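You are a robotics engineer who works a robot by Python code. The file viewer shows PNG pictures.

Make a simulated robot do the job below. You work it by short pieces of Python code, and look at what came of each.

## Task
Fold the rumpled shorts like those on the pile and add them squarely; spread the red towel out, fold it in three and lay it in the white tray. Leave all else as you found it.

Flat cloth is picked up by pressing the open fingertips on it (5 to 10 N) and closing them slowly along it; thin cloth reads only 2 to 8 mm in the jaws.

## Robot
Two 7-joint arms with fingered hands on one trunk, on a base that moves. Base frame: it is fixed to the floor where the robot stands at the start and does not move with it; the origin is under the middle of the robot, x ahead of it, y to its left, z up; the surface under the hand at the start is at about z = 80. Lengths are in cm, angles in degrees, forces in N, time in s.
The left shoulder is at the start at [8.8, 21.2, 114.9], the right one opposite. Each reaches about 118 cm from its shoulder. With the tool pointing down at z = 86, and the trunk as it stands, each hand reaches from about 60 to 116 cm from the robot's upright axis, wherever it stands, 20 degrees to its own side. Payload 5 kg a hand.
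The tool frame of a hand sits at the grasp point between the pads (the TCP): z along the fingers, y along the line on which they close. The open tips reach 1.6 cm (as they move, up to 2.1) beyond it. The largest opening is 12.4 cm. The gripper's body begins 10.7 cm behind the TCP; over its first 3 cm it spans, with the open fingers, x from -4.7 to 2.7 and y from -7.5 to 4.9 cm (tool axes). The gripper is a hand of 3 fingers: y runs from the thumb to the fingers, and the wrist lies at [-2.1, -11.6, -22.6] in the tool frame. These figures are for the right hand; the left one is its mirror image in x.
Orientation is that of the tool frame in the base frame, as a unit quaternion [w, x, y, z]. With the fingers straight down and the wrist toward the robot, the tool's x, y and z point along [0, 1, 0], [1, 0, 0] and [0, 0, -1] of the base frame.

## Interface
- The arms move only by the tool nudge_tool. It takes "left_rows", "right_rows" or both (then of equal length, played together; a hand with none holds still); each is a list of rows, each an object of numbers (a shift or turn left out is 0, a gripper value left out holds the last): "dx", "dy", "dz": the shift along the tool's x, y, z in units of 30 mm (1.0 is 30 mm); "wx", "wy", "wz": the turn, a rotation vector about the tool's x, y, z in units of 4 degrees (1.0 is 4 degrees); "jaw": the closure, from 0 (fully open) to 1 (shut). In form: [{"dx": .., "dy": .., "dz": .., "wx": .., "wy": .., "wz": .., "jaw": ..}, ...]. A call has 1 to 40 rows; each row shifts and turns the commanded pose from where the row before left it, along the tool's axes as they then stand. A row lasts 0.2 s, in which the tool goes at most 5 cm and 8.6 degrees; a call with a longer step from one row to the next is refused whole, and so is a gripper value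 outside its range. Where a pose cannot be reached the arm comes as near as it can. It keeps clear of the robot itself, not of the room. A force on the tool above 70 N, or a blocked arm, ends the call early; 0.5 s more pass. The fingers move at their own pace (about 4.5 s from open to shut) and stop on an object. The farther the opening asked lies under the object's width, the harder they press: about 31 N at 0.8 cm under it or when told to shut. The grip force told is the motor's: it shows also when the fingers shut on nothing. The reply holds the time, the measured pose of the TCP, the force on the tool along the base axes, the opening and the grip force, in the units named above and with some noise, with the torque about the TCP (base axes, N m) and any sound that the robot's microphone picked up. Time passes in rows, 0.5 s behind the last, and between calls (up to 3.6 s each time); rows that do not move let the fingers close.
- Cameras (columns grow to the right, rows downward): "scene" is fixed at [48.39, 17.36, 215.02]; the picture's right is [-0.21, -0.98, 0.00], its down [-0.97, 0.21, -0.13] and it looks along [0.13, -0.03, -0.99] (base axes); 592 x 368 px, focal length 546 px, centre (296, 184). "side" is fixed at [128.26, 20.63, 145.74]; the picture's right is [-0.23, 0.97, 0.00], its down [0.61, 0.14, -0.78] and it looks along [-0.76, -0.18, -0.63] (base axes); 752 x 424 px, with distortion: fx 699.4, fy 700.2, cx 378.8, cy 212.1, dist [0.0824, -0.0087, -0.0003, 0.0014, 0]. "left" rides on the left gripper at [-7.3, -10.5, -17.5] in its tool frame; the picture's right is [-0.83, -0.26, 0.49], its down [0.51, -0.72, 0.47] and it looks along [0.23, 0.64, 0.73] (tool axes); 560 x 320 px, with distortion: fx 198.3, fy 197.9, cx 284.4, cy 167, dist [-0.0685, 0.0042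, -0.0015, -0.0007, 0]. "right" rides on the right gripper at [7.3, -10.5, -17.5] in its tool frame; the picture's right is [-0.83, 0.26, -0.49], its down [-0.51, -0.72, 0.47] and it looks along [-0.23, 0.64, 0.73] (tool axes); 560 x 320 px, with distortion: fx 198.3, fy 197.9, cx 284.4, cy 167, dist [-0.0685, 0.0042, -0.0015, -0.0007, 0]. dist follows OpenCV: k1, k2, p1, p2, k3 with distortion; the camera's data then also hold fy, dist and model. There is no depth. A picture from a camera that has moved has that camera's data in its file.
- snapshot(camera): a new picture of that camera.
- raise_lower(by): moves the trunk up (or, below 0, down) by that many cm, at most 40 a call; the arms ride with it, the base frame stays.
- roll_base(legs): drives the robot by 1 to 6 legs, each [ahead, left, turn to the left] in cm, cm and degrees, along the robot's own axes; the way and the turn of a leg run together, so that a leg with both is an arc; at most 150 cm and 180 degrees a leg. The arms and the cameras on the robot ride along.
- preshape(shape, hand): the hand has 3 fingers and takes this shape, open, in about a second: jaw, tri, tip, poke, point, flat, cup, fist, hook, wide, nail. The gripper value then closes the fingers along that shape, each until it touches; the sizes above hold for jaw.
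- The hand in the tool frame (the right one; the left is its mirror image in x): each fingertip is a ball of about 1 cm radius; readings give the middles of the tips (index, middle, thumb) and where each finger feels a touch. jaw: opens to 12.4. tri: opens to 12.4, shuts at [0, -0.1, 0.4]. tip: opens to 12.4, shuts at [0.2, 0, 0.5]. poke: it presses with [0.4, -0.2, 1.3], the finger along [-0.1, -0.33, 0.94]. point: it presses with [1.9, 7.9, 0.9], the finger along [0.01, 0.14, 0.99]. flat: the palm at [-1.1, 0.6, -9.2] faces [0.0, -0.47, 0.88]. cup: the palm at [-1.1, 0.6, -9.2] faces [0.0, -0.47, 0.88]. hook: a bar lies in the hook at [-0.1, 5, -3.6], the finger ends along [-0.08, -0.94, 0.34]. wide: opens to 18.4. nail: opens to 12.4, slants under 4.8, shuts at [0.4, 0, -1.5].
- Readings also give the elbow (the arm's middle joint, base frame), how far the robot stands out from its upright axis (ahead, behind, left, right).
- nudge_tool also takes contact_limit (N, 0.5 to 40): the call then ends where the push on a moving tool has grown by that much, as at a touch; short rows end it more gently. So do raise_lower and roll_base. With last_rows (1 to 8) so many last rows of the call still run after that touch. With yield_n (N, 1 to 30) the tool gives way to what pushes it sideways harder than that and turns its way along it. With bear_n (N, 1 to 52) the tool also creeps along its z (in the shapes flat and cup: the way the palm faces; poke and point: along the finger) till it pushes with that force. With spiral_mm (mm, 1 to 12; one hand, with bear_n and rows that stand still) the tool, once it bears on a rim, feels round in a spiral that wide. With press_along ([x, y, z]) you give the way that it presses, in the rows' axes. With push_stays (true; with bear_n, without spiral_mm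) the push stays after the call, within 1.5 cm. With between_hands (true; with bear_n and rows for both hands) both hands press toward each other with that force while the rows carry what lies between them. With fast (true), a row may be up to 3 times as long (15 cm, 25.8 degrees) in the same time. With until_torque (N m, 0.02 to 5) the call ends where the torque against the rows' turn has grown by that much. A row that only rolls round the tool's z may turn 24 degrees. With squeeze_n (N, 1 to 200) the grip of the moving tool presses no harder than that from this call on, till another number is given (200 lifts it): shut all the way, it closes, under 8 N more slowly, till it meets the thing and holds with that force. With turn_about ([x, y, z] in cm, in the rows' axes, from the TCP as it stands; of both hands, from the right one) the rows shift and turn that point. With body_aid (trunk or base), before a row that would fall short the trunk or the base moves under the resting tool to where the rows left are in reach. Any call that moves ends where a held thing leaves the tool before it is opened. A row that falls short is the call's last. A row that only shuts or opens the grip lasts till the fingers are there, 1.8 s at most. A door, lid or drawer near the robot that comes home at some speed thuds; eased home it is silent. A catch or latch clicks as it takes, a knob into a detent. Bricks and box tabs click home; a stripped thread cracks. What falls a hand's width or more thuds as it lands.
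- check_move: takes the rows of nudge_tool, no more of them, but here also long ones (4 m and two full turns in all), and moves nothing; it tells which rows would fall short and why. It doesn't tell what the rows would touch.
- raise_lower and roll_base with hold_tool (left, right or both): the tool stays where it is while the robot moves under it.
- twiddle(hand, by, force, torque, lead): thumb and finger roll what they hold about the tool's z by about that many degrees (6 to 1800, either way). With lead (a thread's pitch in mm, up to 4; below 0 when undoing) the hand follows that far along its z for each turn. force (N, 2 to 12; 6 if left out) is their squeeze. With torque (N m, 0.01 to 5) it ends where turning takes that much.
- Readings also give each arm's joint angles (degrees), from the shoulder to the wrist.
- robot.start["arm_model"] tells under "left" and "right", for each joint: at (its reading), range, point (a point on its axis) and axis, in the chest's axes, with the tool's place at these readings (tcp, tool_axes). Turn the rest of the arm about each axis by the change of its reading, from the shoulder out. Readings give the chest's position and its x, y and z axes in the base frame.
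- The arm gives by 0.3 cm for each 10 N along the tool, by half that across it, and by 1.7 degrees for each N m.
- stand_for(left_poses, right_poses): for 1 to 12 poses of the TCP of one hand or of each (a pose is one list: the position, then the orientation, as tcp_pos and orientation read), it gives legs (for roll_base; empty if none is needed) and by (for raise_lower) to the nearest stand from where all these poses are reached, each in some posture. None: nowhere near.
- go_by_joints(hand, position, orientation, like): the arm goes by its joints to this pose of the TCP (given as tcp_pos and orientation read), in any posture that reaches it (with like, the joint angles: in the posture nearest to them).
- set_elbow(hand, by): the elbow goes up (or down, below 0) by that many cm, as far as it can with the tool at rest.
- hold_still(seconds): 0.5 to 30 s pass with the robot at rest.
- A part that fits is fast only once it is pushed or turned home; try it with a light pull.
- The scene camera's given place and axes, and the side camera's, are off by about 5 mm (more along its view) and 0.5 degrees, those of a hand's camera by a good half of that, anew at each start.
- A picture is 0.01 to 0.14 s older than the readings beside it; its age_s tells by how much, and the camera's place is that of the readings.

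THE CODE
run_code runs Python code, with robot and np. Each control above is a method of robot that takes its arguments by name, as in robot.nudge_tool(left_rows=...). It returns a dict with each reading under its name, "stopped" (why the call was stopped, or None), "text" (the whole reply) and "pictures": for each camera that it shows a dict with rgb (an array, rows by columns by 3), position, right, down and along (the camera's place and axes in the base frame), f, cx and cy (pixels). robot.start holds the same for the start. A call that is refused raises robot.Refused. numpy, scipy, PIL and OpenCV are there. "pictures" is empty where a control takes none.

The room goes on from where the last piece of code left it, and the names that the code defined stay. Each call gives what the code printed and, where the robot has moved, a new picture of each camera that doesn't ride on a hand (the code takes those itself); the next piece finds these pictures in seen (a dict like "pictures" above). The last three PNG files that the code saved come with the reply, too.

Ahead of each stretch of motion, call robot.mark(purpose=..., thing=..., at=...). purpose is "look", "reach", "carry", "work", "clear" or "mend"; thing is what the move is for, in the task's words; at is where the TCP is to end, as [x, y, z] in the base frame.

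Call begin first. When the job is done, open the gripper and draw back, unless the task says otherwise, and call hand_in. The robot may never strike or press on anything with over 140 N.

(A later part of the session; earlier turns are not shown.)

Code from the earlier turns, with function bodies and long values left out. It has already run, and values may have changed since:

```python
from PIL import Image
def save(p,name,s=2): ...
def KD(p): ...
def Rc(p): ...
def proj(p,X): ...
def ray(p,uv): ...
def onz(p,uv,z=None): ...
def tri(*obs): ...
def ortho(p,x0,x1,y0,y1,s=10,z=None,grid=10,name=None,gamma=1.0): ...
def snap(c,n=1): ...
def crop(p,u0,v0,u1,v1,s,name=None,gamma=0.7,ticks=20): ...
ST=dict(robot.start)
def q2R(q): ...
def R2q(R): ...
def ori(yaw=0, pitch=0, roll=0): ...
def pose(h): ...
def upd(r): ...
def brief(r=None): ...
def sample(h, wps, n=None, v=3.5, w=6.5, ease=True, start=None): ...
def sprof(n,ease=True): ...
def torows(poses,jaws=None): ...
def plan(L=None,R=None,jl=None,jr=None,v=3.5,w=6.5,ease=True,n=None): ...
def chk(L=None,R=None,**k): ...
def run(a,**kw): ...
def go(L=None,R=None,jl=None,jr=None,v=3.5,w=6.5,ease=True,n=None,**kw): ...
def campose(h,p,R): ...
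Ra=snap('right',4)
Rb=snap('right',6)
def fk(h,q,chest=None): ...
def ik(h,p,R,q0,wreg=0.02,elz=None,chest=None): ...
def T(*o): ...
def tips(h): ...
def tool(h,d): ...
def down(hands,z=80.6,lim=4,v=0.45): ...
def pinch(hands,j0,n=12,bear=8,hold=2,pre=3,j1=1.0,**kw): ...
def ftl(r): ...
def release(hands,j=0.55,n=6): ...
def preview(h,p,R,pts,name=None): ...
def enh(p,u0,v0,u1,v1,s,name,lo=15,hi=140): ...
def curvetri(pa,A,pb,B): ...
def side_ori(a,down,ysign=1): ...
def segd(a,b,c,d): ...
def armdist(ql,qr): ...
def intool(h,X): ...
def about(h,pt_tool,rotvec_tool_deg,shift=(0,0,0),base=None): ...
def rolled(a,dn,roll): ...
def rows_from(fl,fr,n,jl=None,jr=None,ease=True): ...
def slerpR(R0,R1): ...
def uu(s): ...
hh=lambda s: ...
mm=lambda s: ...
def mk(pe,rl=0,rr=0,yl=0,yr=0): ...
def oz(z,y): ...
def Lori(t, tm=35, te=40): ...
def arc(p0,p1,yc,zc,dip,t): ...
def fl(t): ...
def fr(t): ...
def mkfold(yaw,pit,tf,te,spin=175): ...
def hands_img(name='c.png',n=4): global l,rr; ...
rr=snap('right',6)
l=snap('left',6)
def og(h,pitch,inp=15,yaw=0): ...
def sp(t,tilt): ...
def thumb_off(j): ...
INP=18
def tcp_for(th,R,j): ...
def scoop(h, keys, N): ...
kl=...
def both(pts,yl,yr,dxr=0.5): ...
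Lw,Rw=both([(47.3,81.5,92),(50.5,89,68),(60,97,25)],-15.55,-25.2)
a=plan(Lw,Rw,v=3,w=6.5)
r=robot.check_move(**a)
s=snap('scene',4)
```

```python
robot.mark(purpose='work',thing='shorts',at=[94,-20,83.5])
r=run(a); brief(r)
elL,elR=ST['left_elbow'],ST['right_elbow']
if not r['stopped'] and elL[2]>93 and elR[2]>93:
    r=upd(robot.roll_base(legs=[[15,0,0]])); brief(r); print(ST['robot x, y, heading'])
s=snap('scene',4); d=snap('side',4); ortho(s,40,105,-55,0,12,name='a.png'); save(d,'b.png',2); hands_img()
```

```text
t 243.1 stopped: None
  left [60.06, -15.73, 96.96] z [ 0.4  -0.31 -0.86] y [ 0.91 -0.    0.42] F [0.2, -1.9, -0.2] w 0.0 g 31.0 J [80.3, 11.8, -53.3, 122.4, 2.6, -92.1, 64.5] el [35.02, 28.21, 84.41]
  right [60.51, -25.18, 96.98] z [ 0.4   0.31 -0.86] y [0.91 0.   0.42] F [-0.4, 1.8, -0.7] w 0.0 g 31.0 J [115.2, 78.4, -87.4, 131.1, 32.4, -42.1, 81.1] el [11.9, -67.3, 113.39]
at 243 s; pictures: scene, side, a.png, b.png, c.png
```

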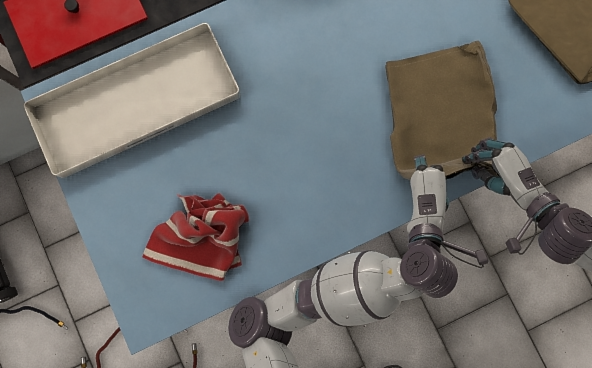

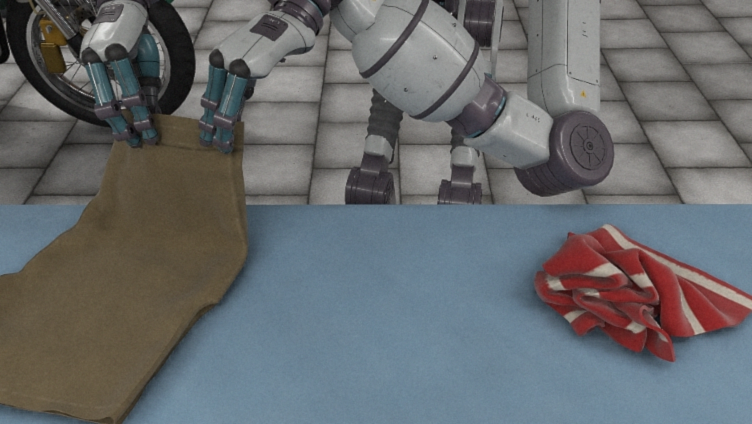

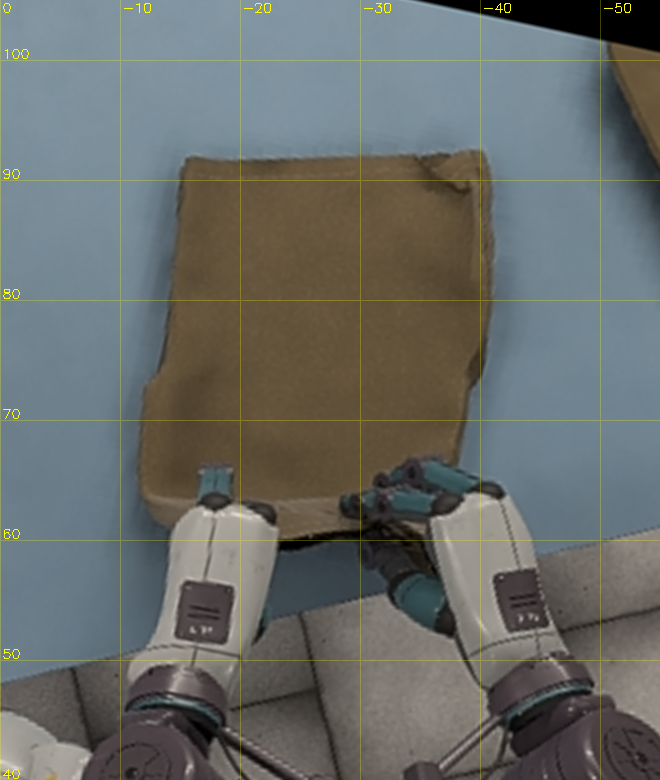

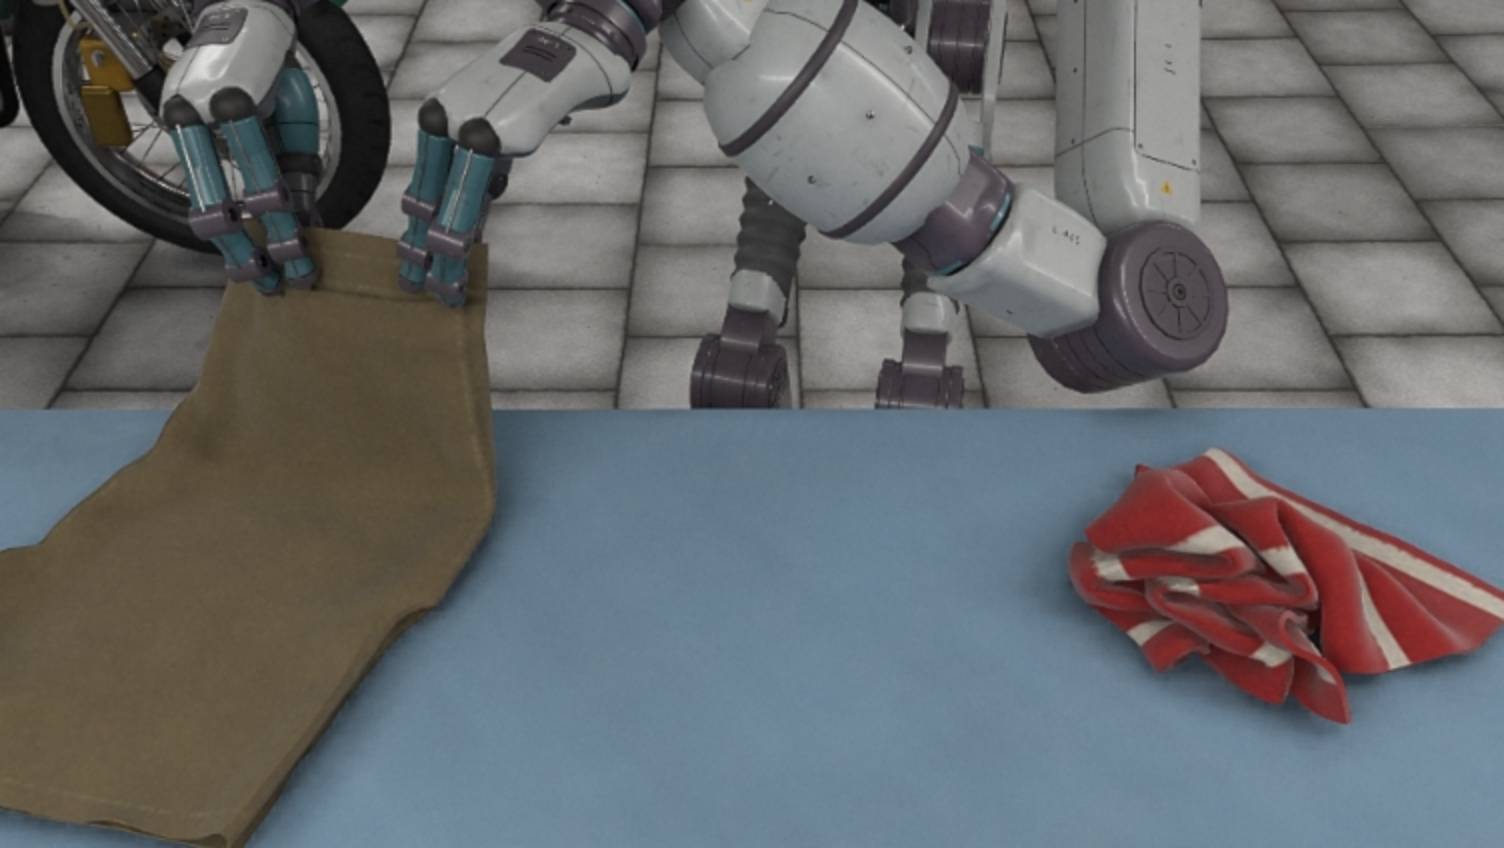

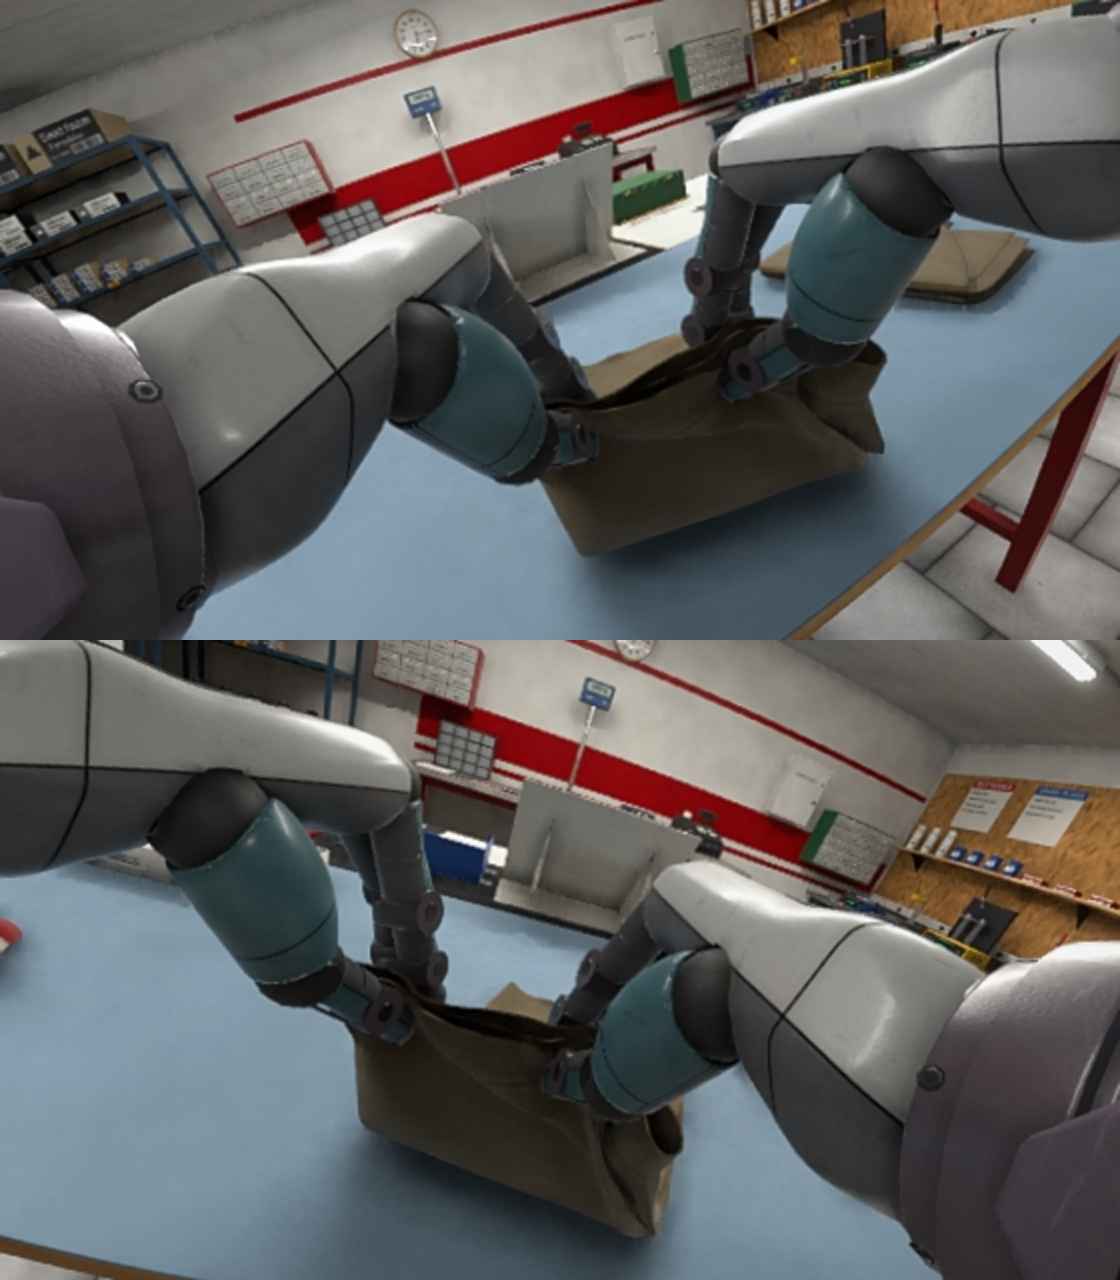

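```python
robot.mark(purpose='work',thing='shorts',at=[94,-20,83.5])
r=upd(robot.set_elbow(hand='left',by=22)); brief(r)
elL,elR=ST['left_elbow'],ST['right_elbow']
if not r['stopped'] and elL[2]>95 and elR[2]>95:
    r=upd(robot.roll_base(legs=[[15,0,0]])); brief(r); print(ST['robot x, y, heading'])
    Lw,Rw=both([(84,96,-8),(91,90,-20),(94,83.8,-25)],-15.55,-25.1)
    a=plan(Lw,Rw,v=2.4,w=6.5); r=robot.check_move(**a); print(len(a['left_rows']),r['text'])
s=snap('scene',4); d=snap('side',4); ortho(s,40,105,-55,0,12,name='a.png'); save(d,'b.png',2); hands_img()
```

```text
t 245.0 stopped: None
  left [60.05, -15.66, 96.93] z [ 0.4  -0.3  -0.86] y [ 0.91 -0.    0.42] F [-0.2, -0.4, 0.3] w 0.0 g 30.5 J [110.1, 23.6, -82.7, 122.4, 17.9, -86.2, 97.0] el [42.9, 37.1, 105.29]
  right [60.56, -25.23, 96.93] z [ 0.4   0.31 -0.86] y [0.91 0.   0.42] F [-0.5, 0.4, -0.8] w 0.0 g 30.9 J [115.1, 78.4, -87.4, 131.1, 32.1, -42.1, 81.3] el [11.9, -67.3, 113.39]
t 247.2 stopped: None
  left [74.79, -15.53, 97.0] z [ 0.4  -0.3  -0.86] y [ 0.91 -0.    0.42] F [0.0, -0.3, 0.1] w 0.0 g 30.9 J [110.0, 23.5, -82.6, 122.4, 18.0, -86.1, 96.8] el [57.61, 37.2, 105.28]
  right [75.33, -25.04, 96.96] z [ 0.4   0.31 -0.86] y [0.91 0.   0.42] F [-0.6, 0.2, -0.5] w 0.0 g 31.1 J [115.1, 78.4, -87.4, 131.1, 32.1, -42.1, 81.2] el [26.69, -67.2, 113.39]
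[4.49, 0.25, 0.2]
14 every row is in reach
left fingertips at the last pose, as now bent (base frame): [[94.4, -16.4, 83.2], [94.1, -14.1, 82.7], [92.5, -15.6, 83.9]]
right fingertips at the last pose, as now bent (base frame): [[94.9, -24.1, 83.3], [94.7, -26.3, 82.7], [93.2, -25.1, 83.9]]
at 248 s; pictures: scene, side, a.png, b.png, c.png
```

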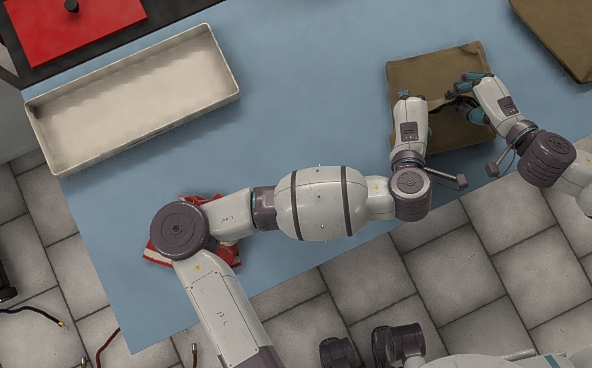

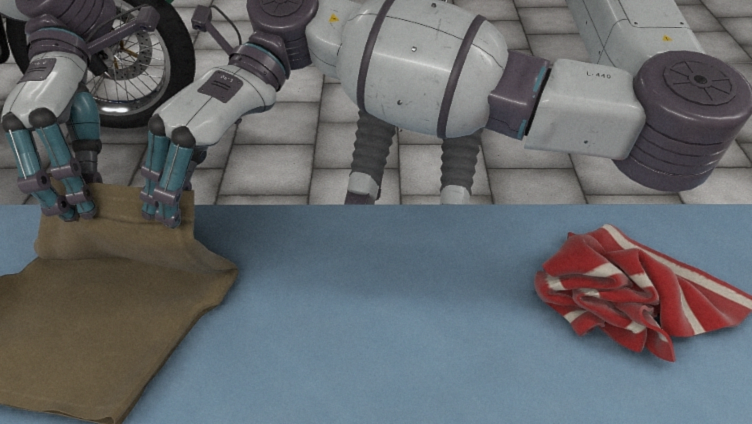

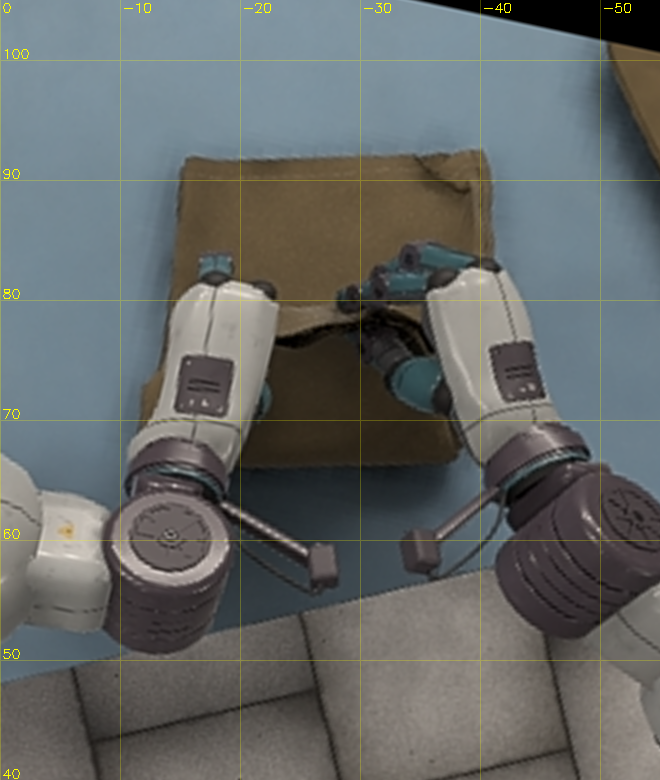

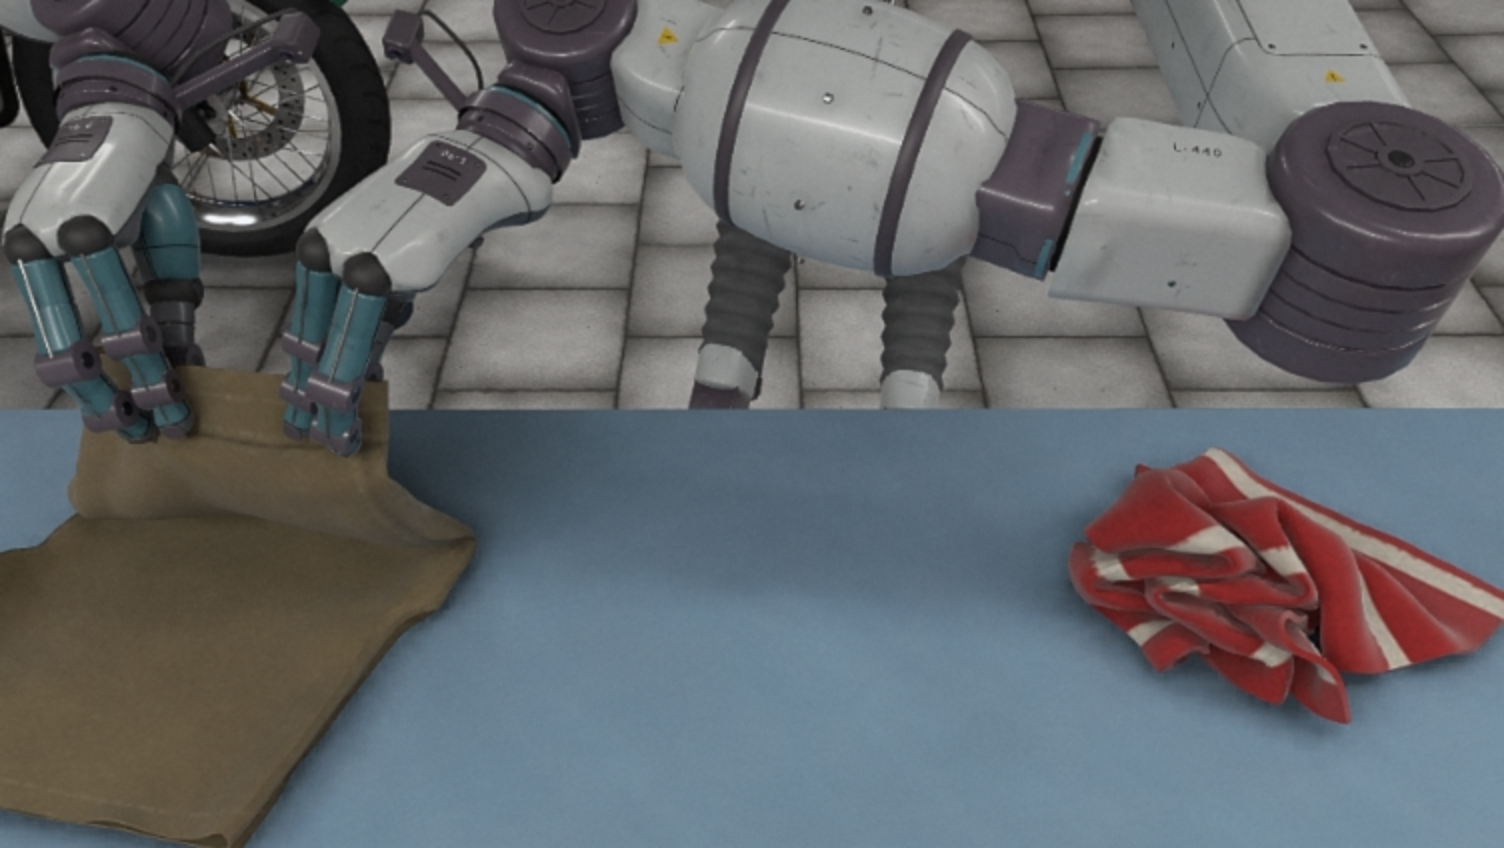

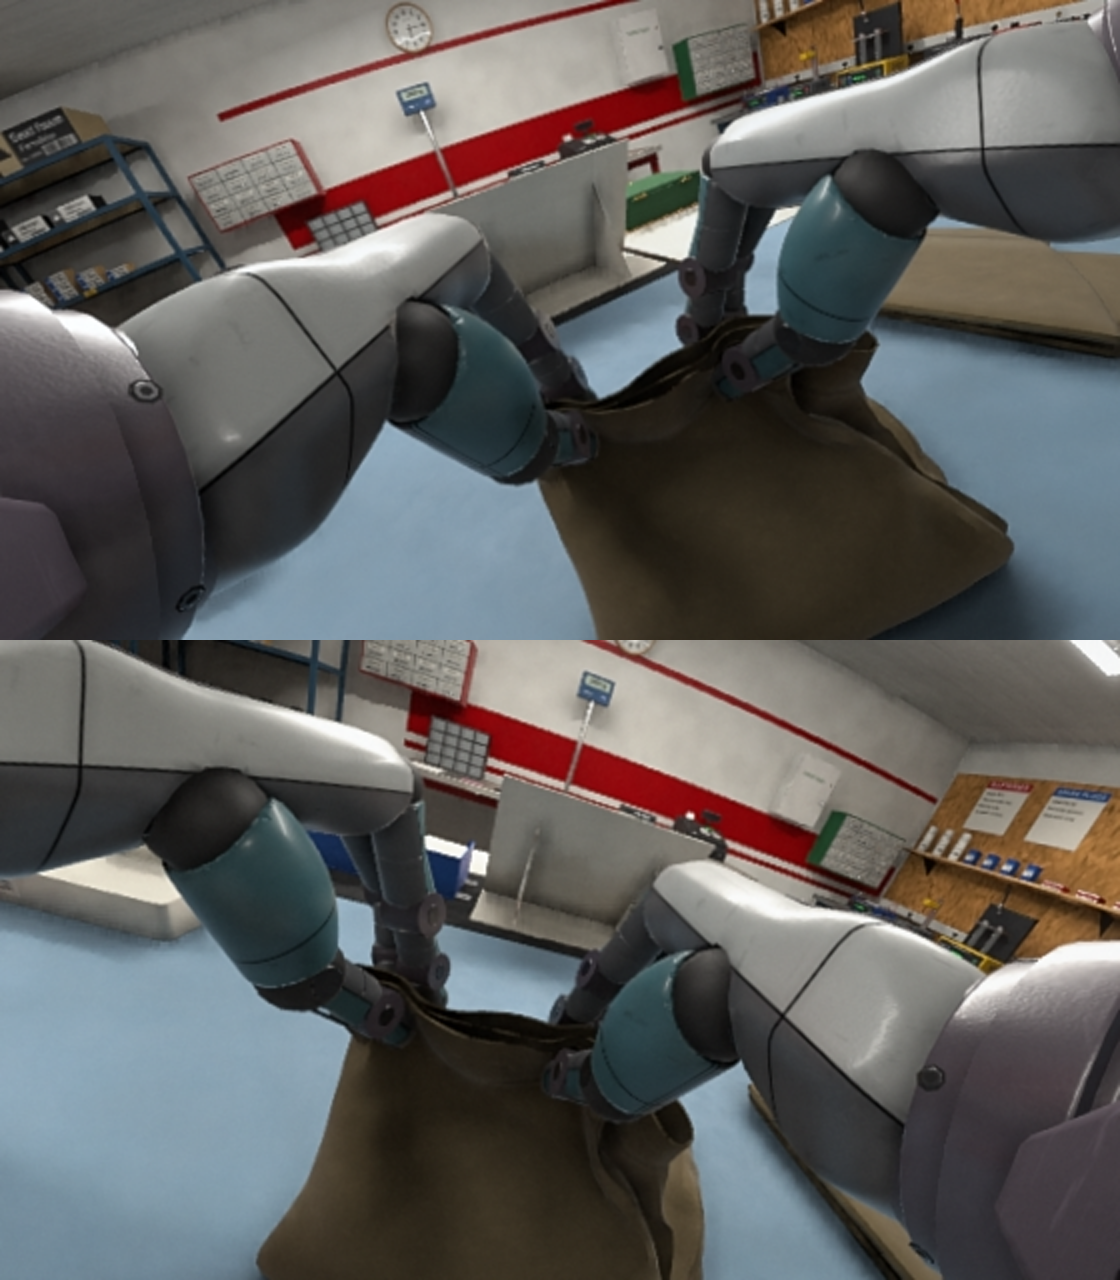

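```python
for p in (Ra,Rb): print(p['position'])
ims=[ortho(p,68,118,-92,-42,14,z=82.5,grid=5,gamma=.75) for p in (Ra,Rb)]
Image.fromarray(np.hstack(ims)).save('a.png')
save(Ra,'b.png',2); save(Rb,'c.png',2)
```

```text
[ 60.7  -29.59 120.59]
[ 69.77 -61.36 115.42]
at 248 s; pictures: a.png, b.png, c.png
```

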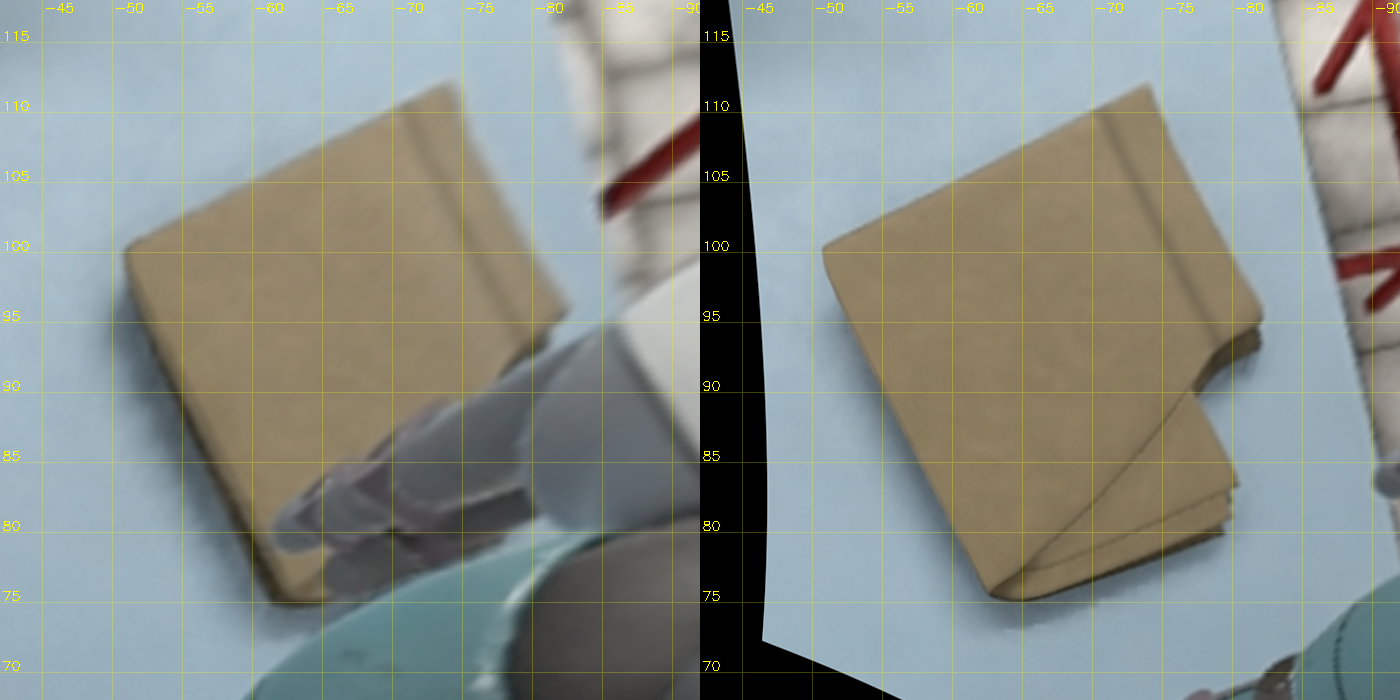

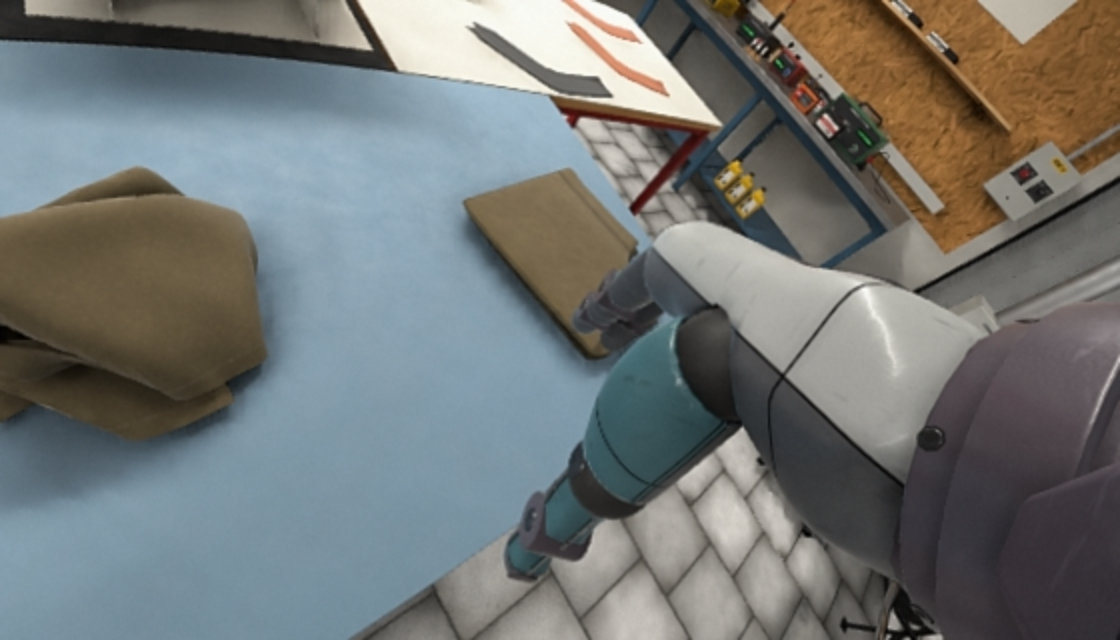

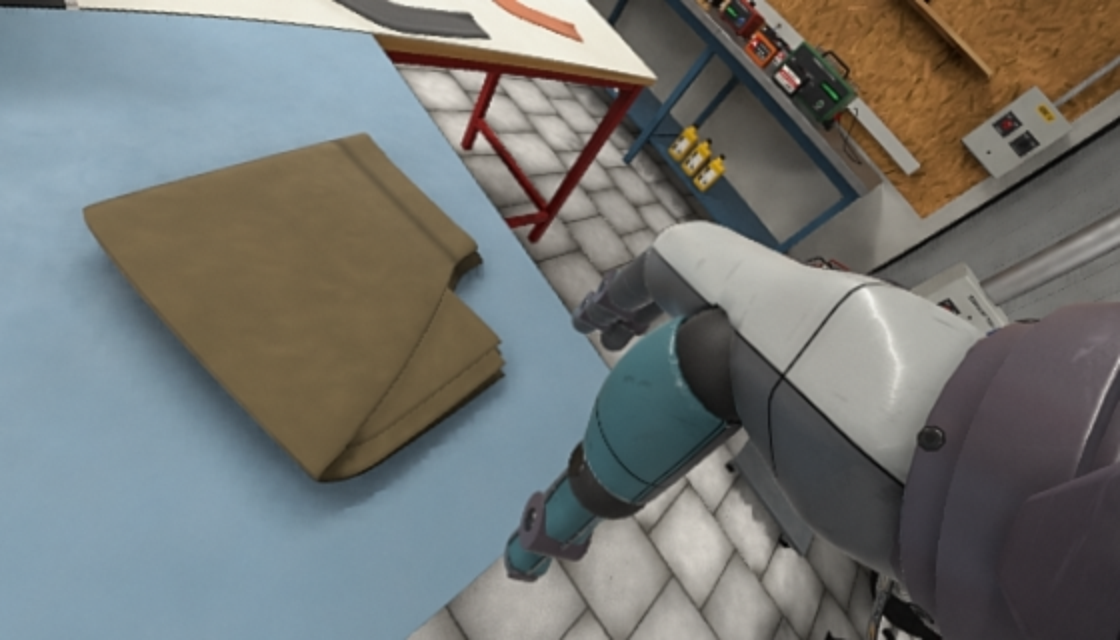

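```python
Lw,Rw=both([(85,97,-8),(92.5,91,-20),(95.8,83.8,-25)],-15.55,-25.0,0.3)
a=plan(Lw,Rw,v=2.4,w=6.5); r=robot.check_move(**a); print(len(a['left_rows']),r['text'][:100])
if 'every row' in r['text']:
    robot.mark(purpose='work',thing='shorts',at=[95.8,-20,83.8])
    r=run(a); brief(r)
s=snap('scene',4); d=snap('side',4); ortho(s,55,110,-55,0,14,name='a.png'); save(d,'b.png',2); hands_img()
```

```text
14 every row is in reach
left fingertips at the last pose, as now bent (base frame): [[96.2, -16.4, 83.
t 250.9 stopped: None
  left [95.8, -15.54, 83.72] z [-0.4  -0.31 -0.86] y [ 0.91 -0.   -0.42] F [-0.6, 1.0, 0.2] w 0.0 g 30.8 J [109.0, 4.6, -70.8, 52.4, 69.3, -75.9, 53.5] el [60.21, 21.8, 104.69]
  right [96.1, -25.06, 83.76] z [-0.4   0.31 -0.86] y [ 0.91  0.   -0.42] F [-1.3, -1.1, 0.5] w 0.0 g 30.9 J [117.4, 39.4, -89.7, 62.9, 96.2, -67.4, 30.9] el [52.71, -48.6, 111.29]
at 258 s; pictures: scene, side, a.png, b.png, c.png
```

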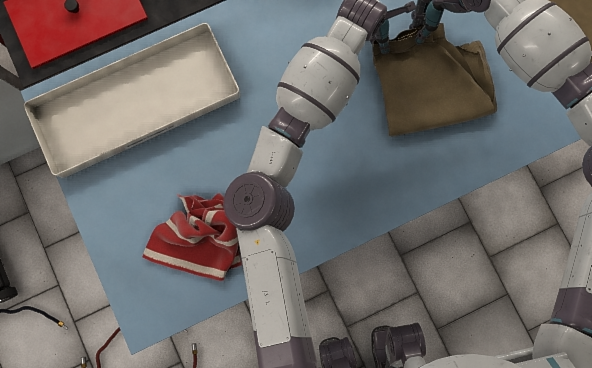

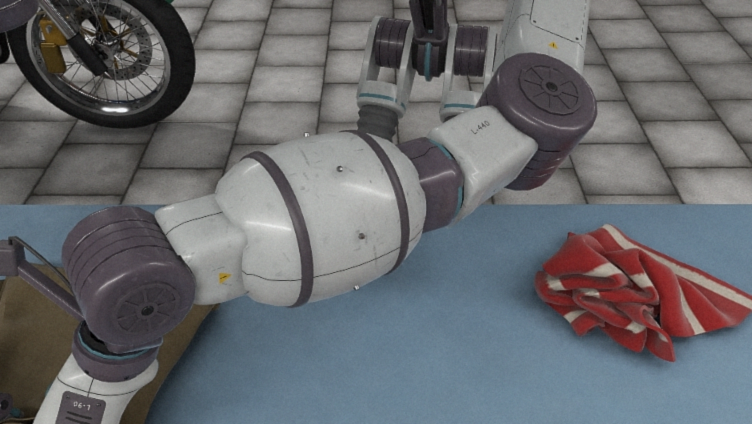

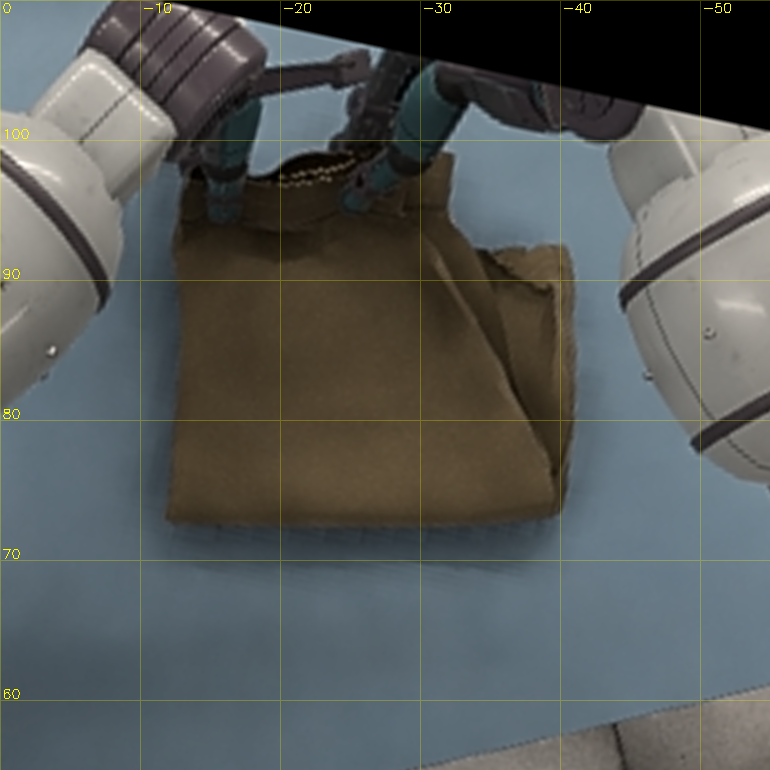

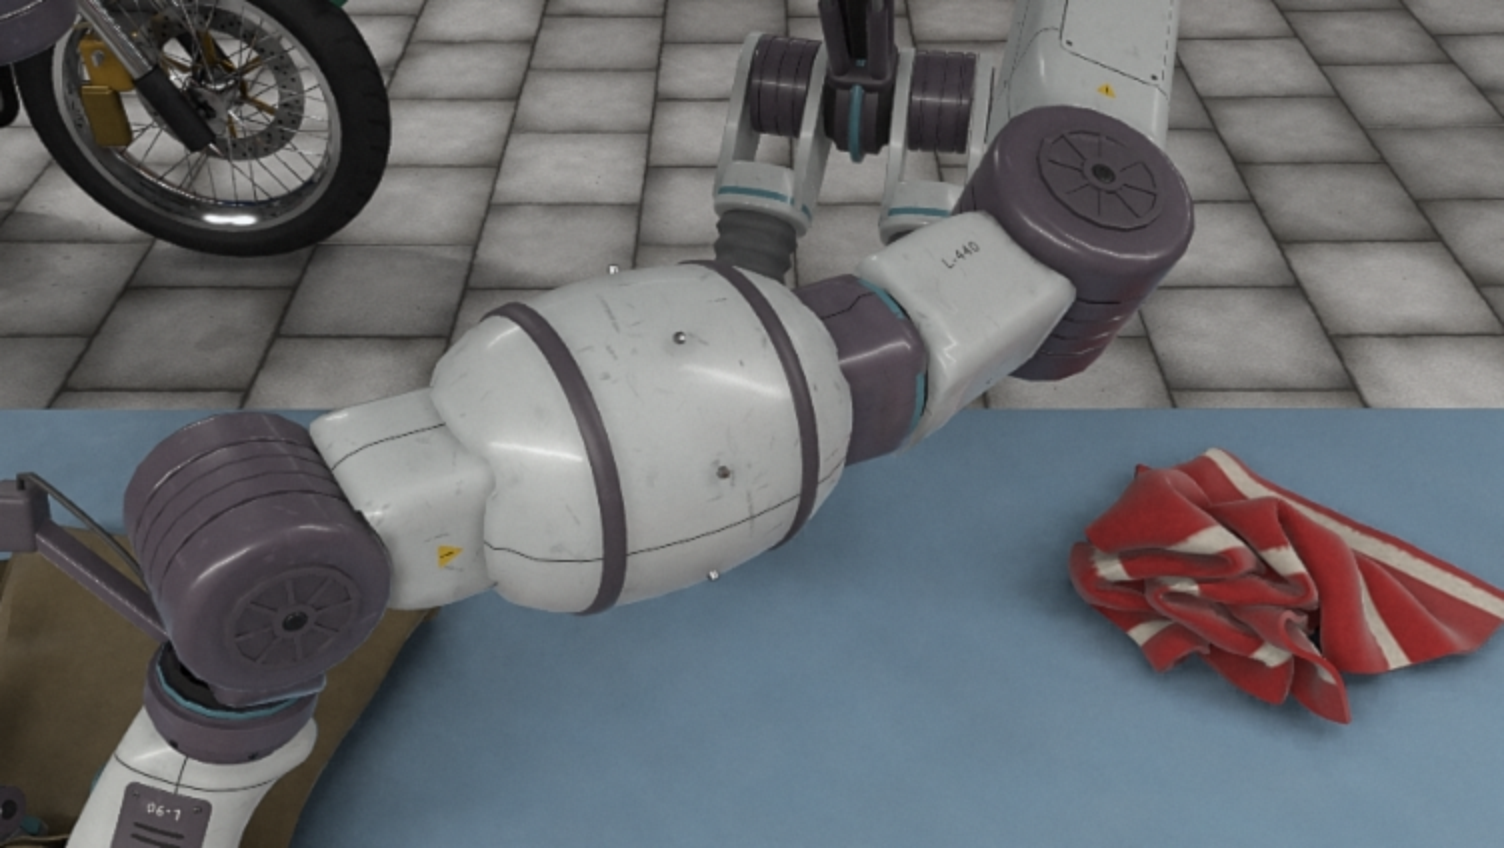

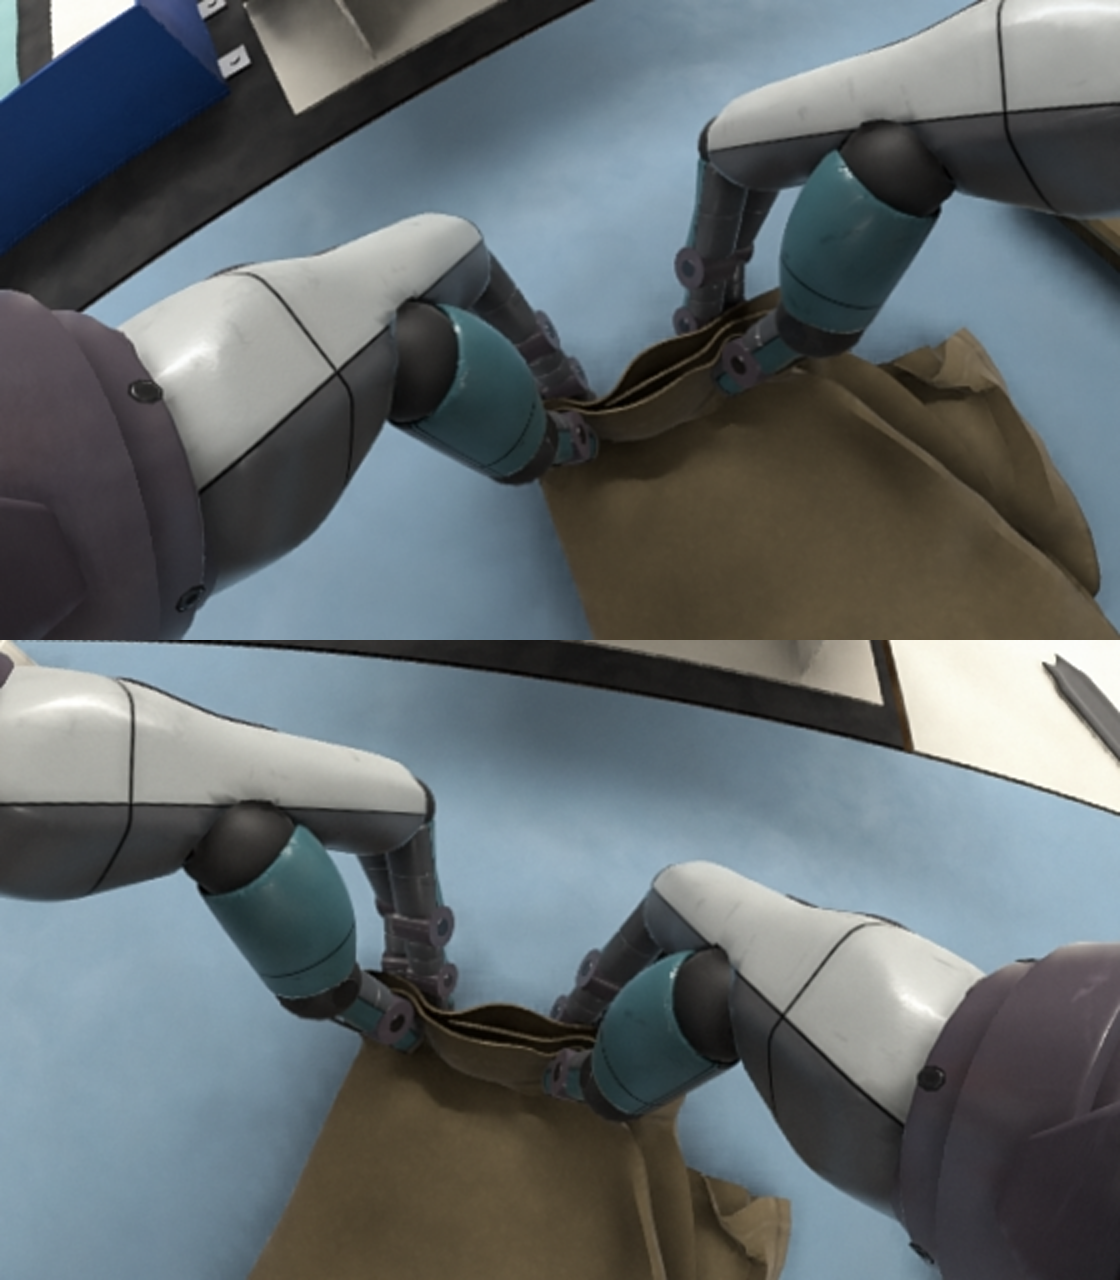

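```python
Lw=[((98.3,-15.5,85.3),og('left',-22,INP)),((99,-15.2,91),og('left',-15,INP)),((87,-15.5,94),og('left',-3,12)),((75.5,-16.8,89),og('left',4,6))]
Rw=[((98.6,-25.1,85.3),og('right',-22,INP)),((99.3,-26,91),og('right',-15,INP)),((87,-32,94),og('right',-3,12)),((75.5,-36.8,89),og('right',4,6))]
a=plan(Lw,Rw,jl=.45,jr=.45,v=2.8,w=6.5)
for h in a: a[h]=[{'jaw':.6}]*3+a[h]
r=robot.check_move(**a); print(len(a['left_rows']),r['text'][:300])
if 'every row' in r['text']:
    robot.mark(purpose='reach',thing='shorts',at=[75.5,-27,89])
    r=run(a); brief(r)
s=snap('scene',6); d=snap('side',4); ortho(s,55,110,-55,0,14,name='a.png'); save(d,'b.png',2); hands_img(n=6)
```

```text
18 every row is in reach
left fingertips at the last pose, as now bent (base frame): [[76.1, -17.7, 88.5], [76.1, -15.3, 88.5], [74.1, -16.8, 88.4]]
right fingertips at the last pose, as now bent (base frame): [[76.0, -35.7, 88.7], [76.1, -38.0, 88.5], [74.2, -36.7, 88.6]]
t 264.8 stopped: None
  left [75.6, -16.79, 89.01] z [ 0.07 -0.1  -0.99] y [ 1.   -0.    0.07] F [0.1, -0.7, -0.2] w 6.66 g 0.1 J [112.5, 16.8, -84.7, 108.6, 40.0, -89.7, 90.7] el [59.52, 31.81, 106.81]
  right [75.52, -36.71, 89.06] z [ 0.07  0.1  -0.99] y [ 1.   -0.    0.07] F [-0.3, -0.3, 0.2] w 6.52 g 0.0 J [120.0, 78.4, -92.6, 118.9, 59.4, -52.7, 53.2] el [26.82, -67.2, 114.09]
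at 265 s; pictures: scene, side, a.png, b.png, c.png
```

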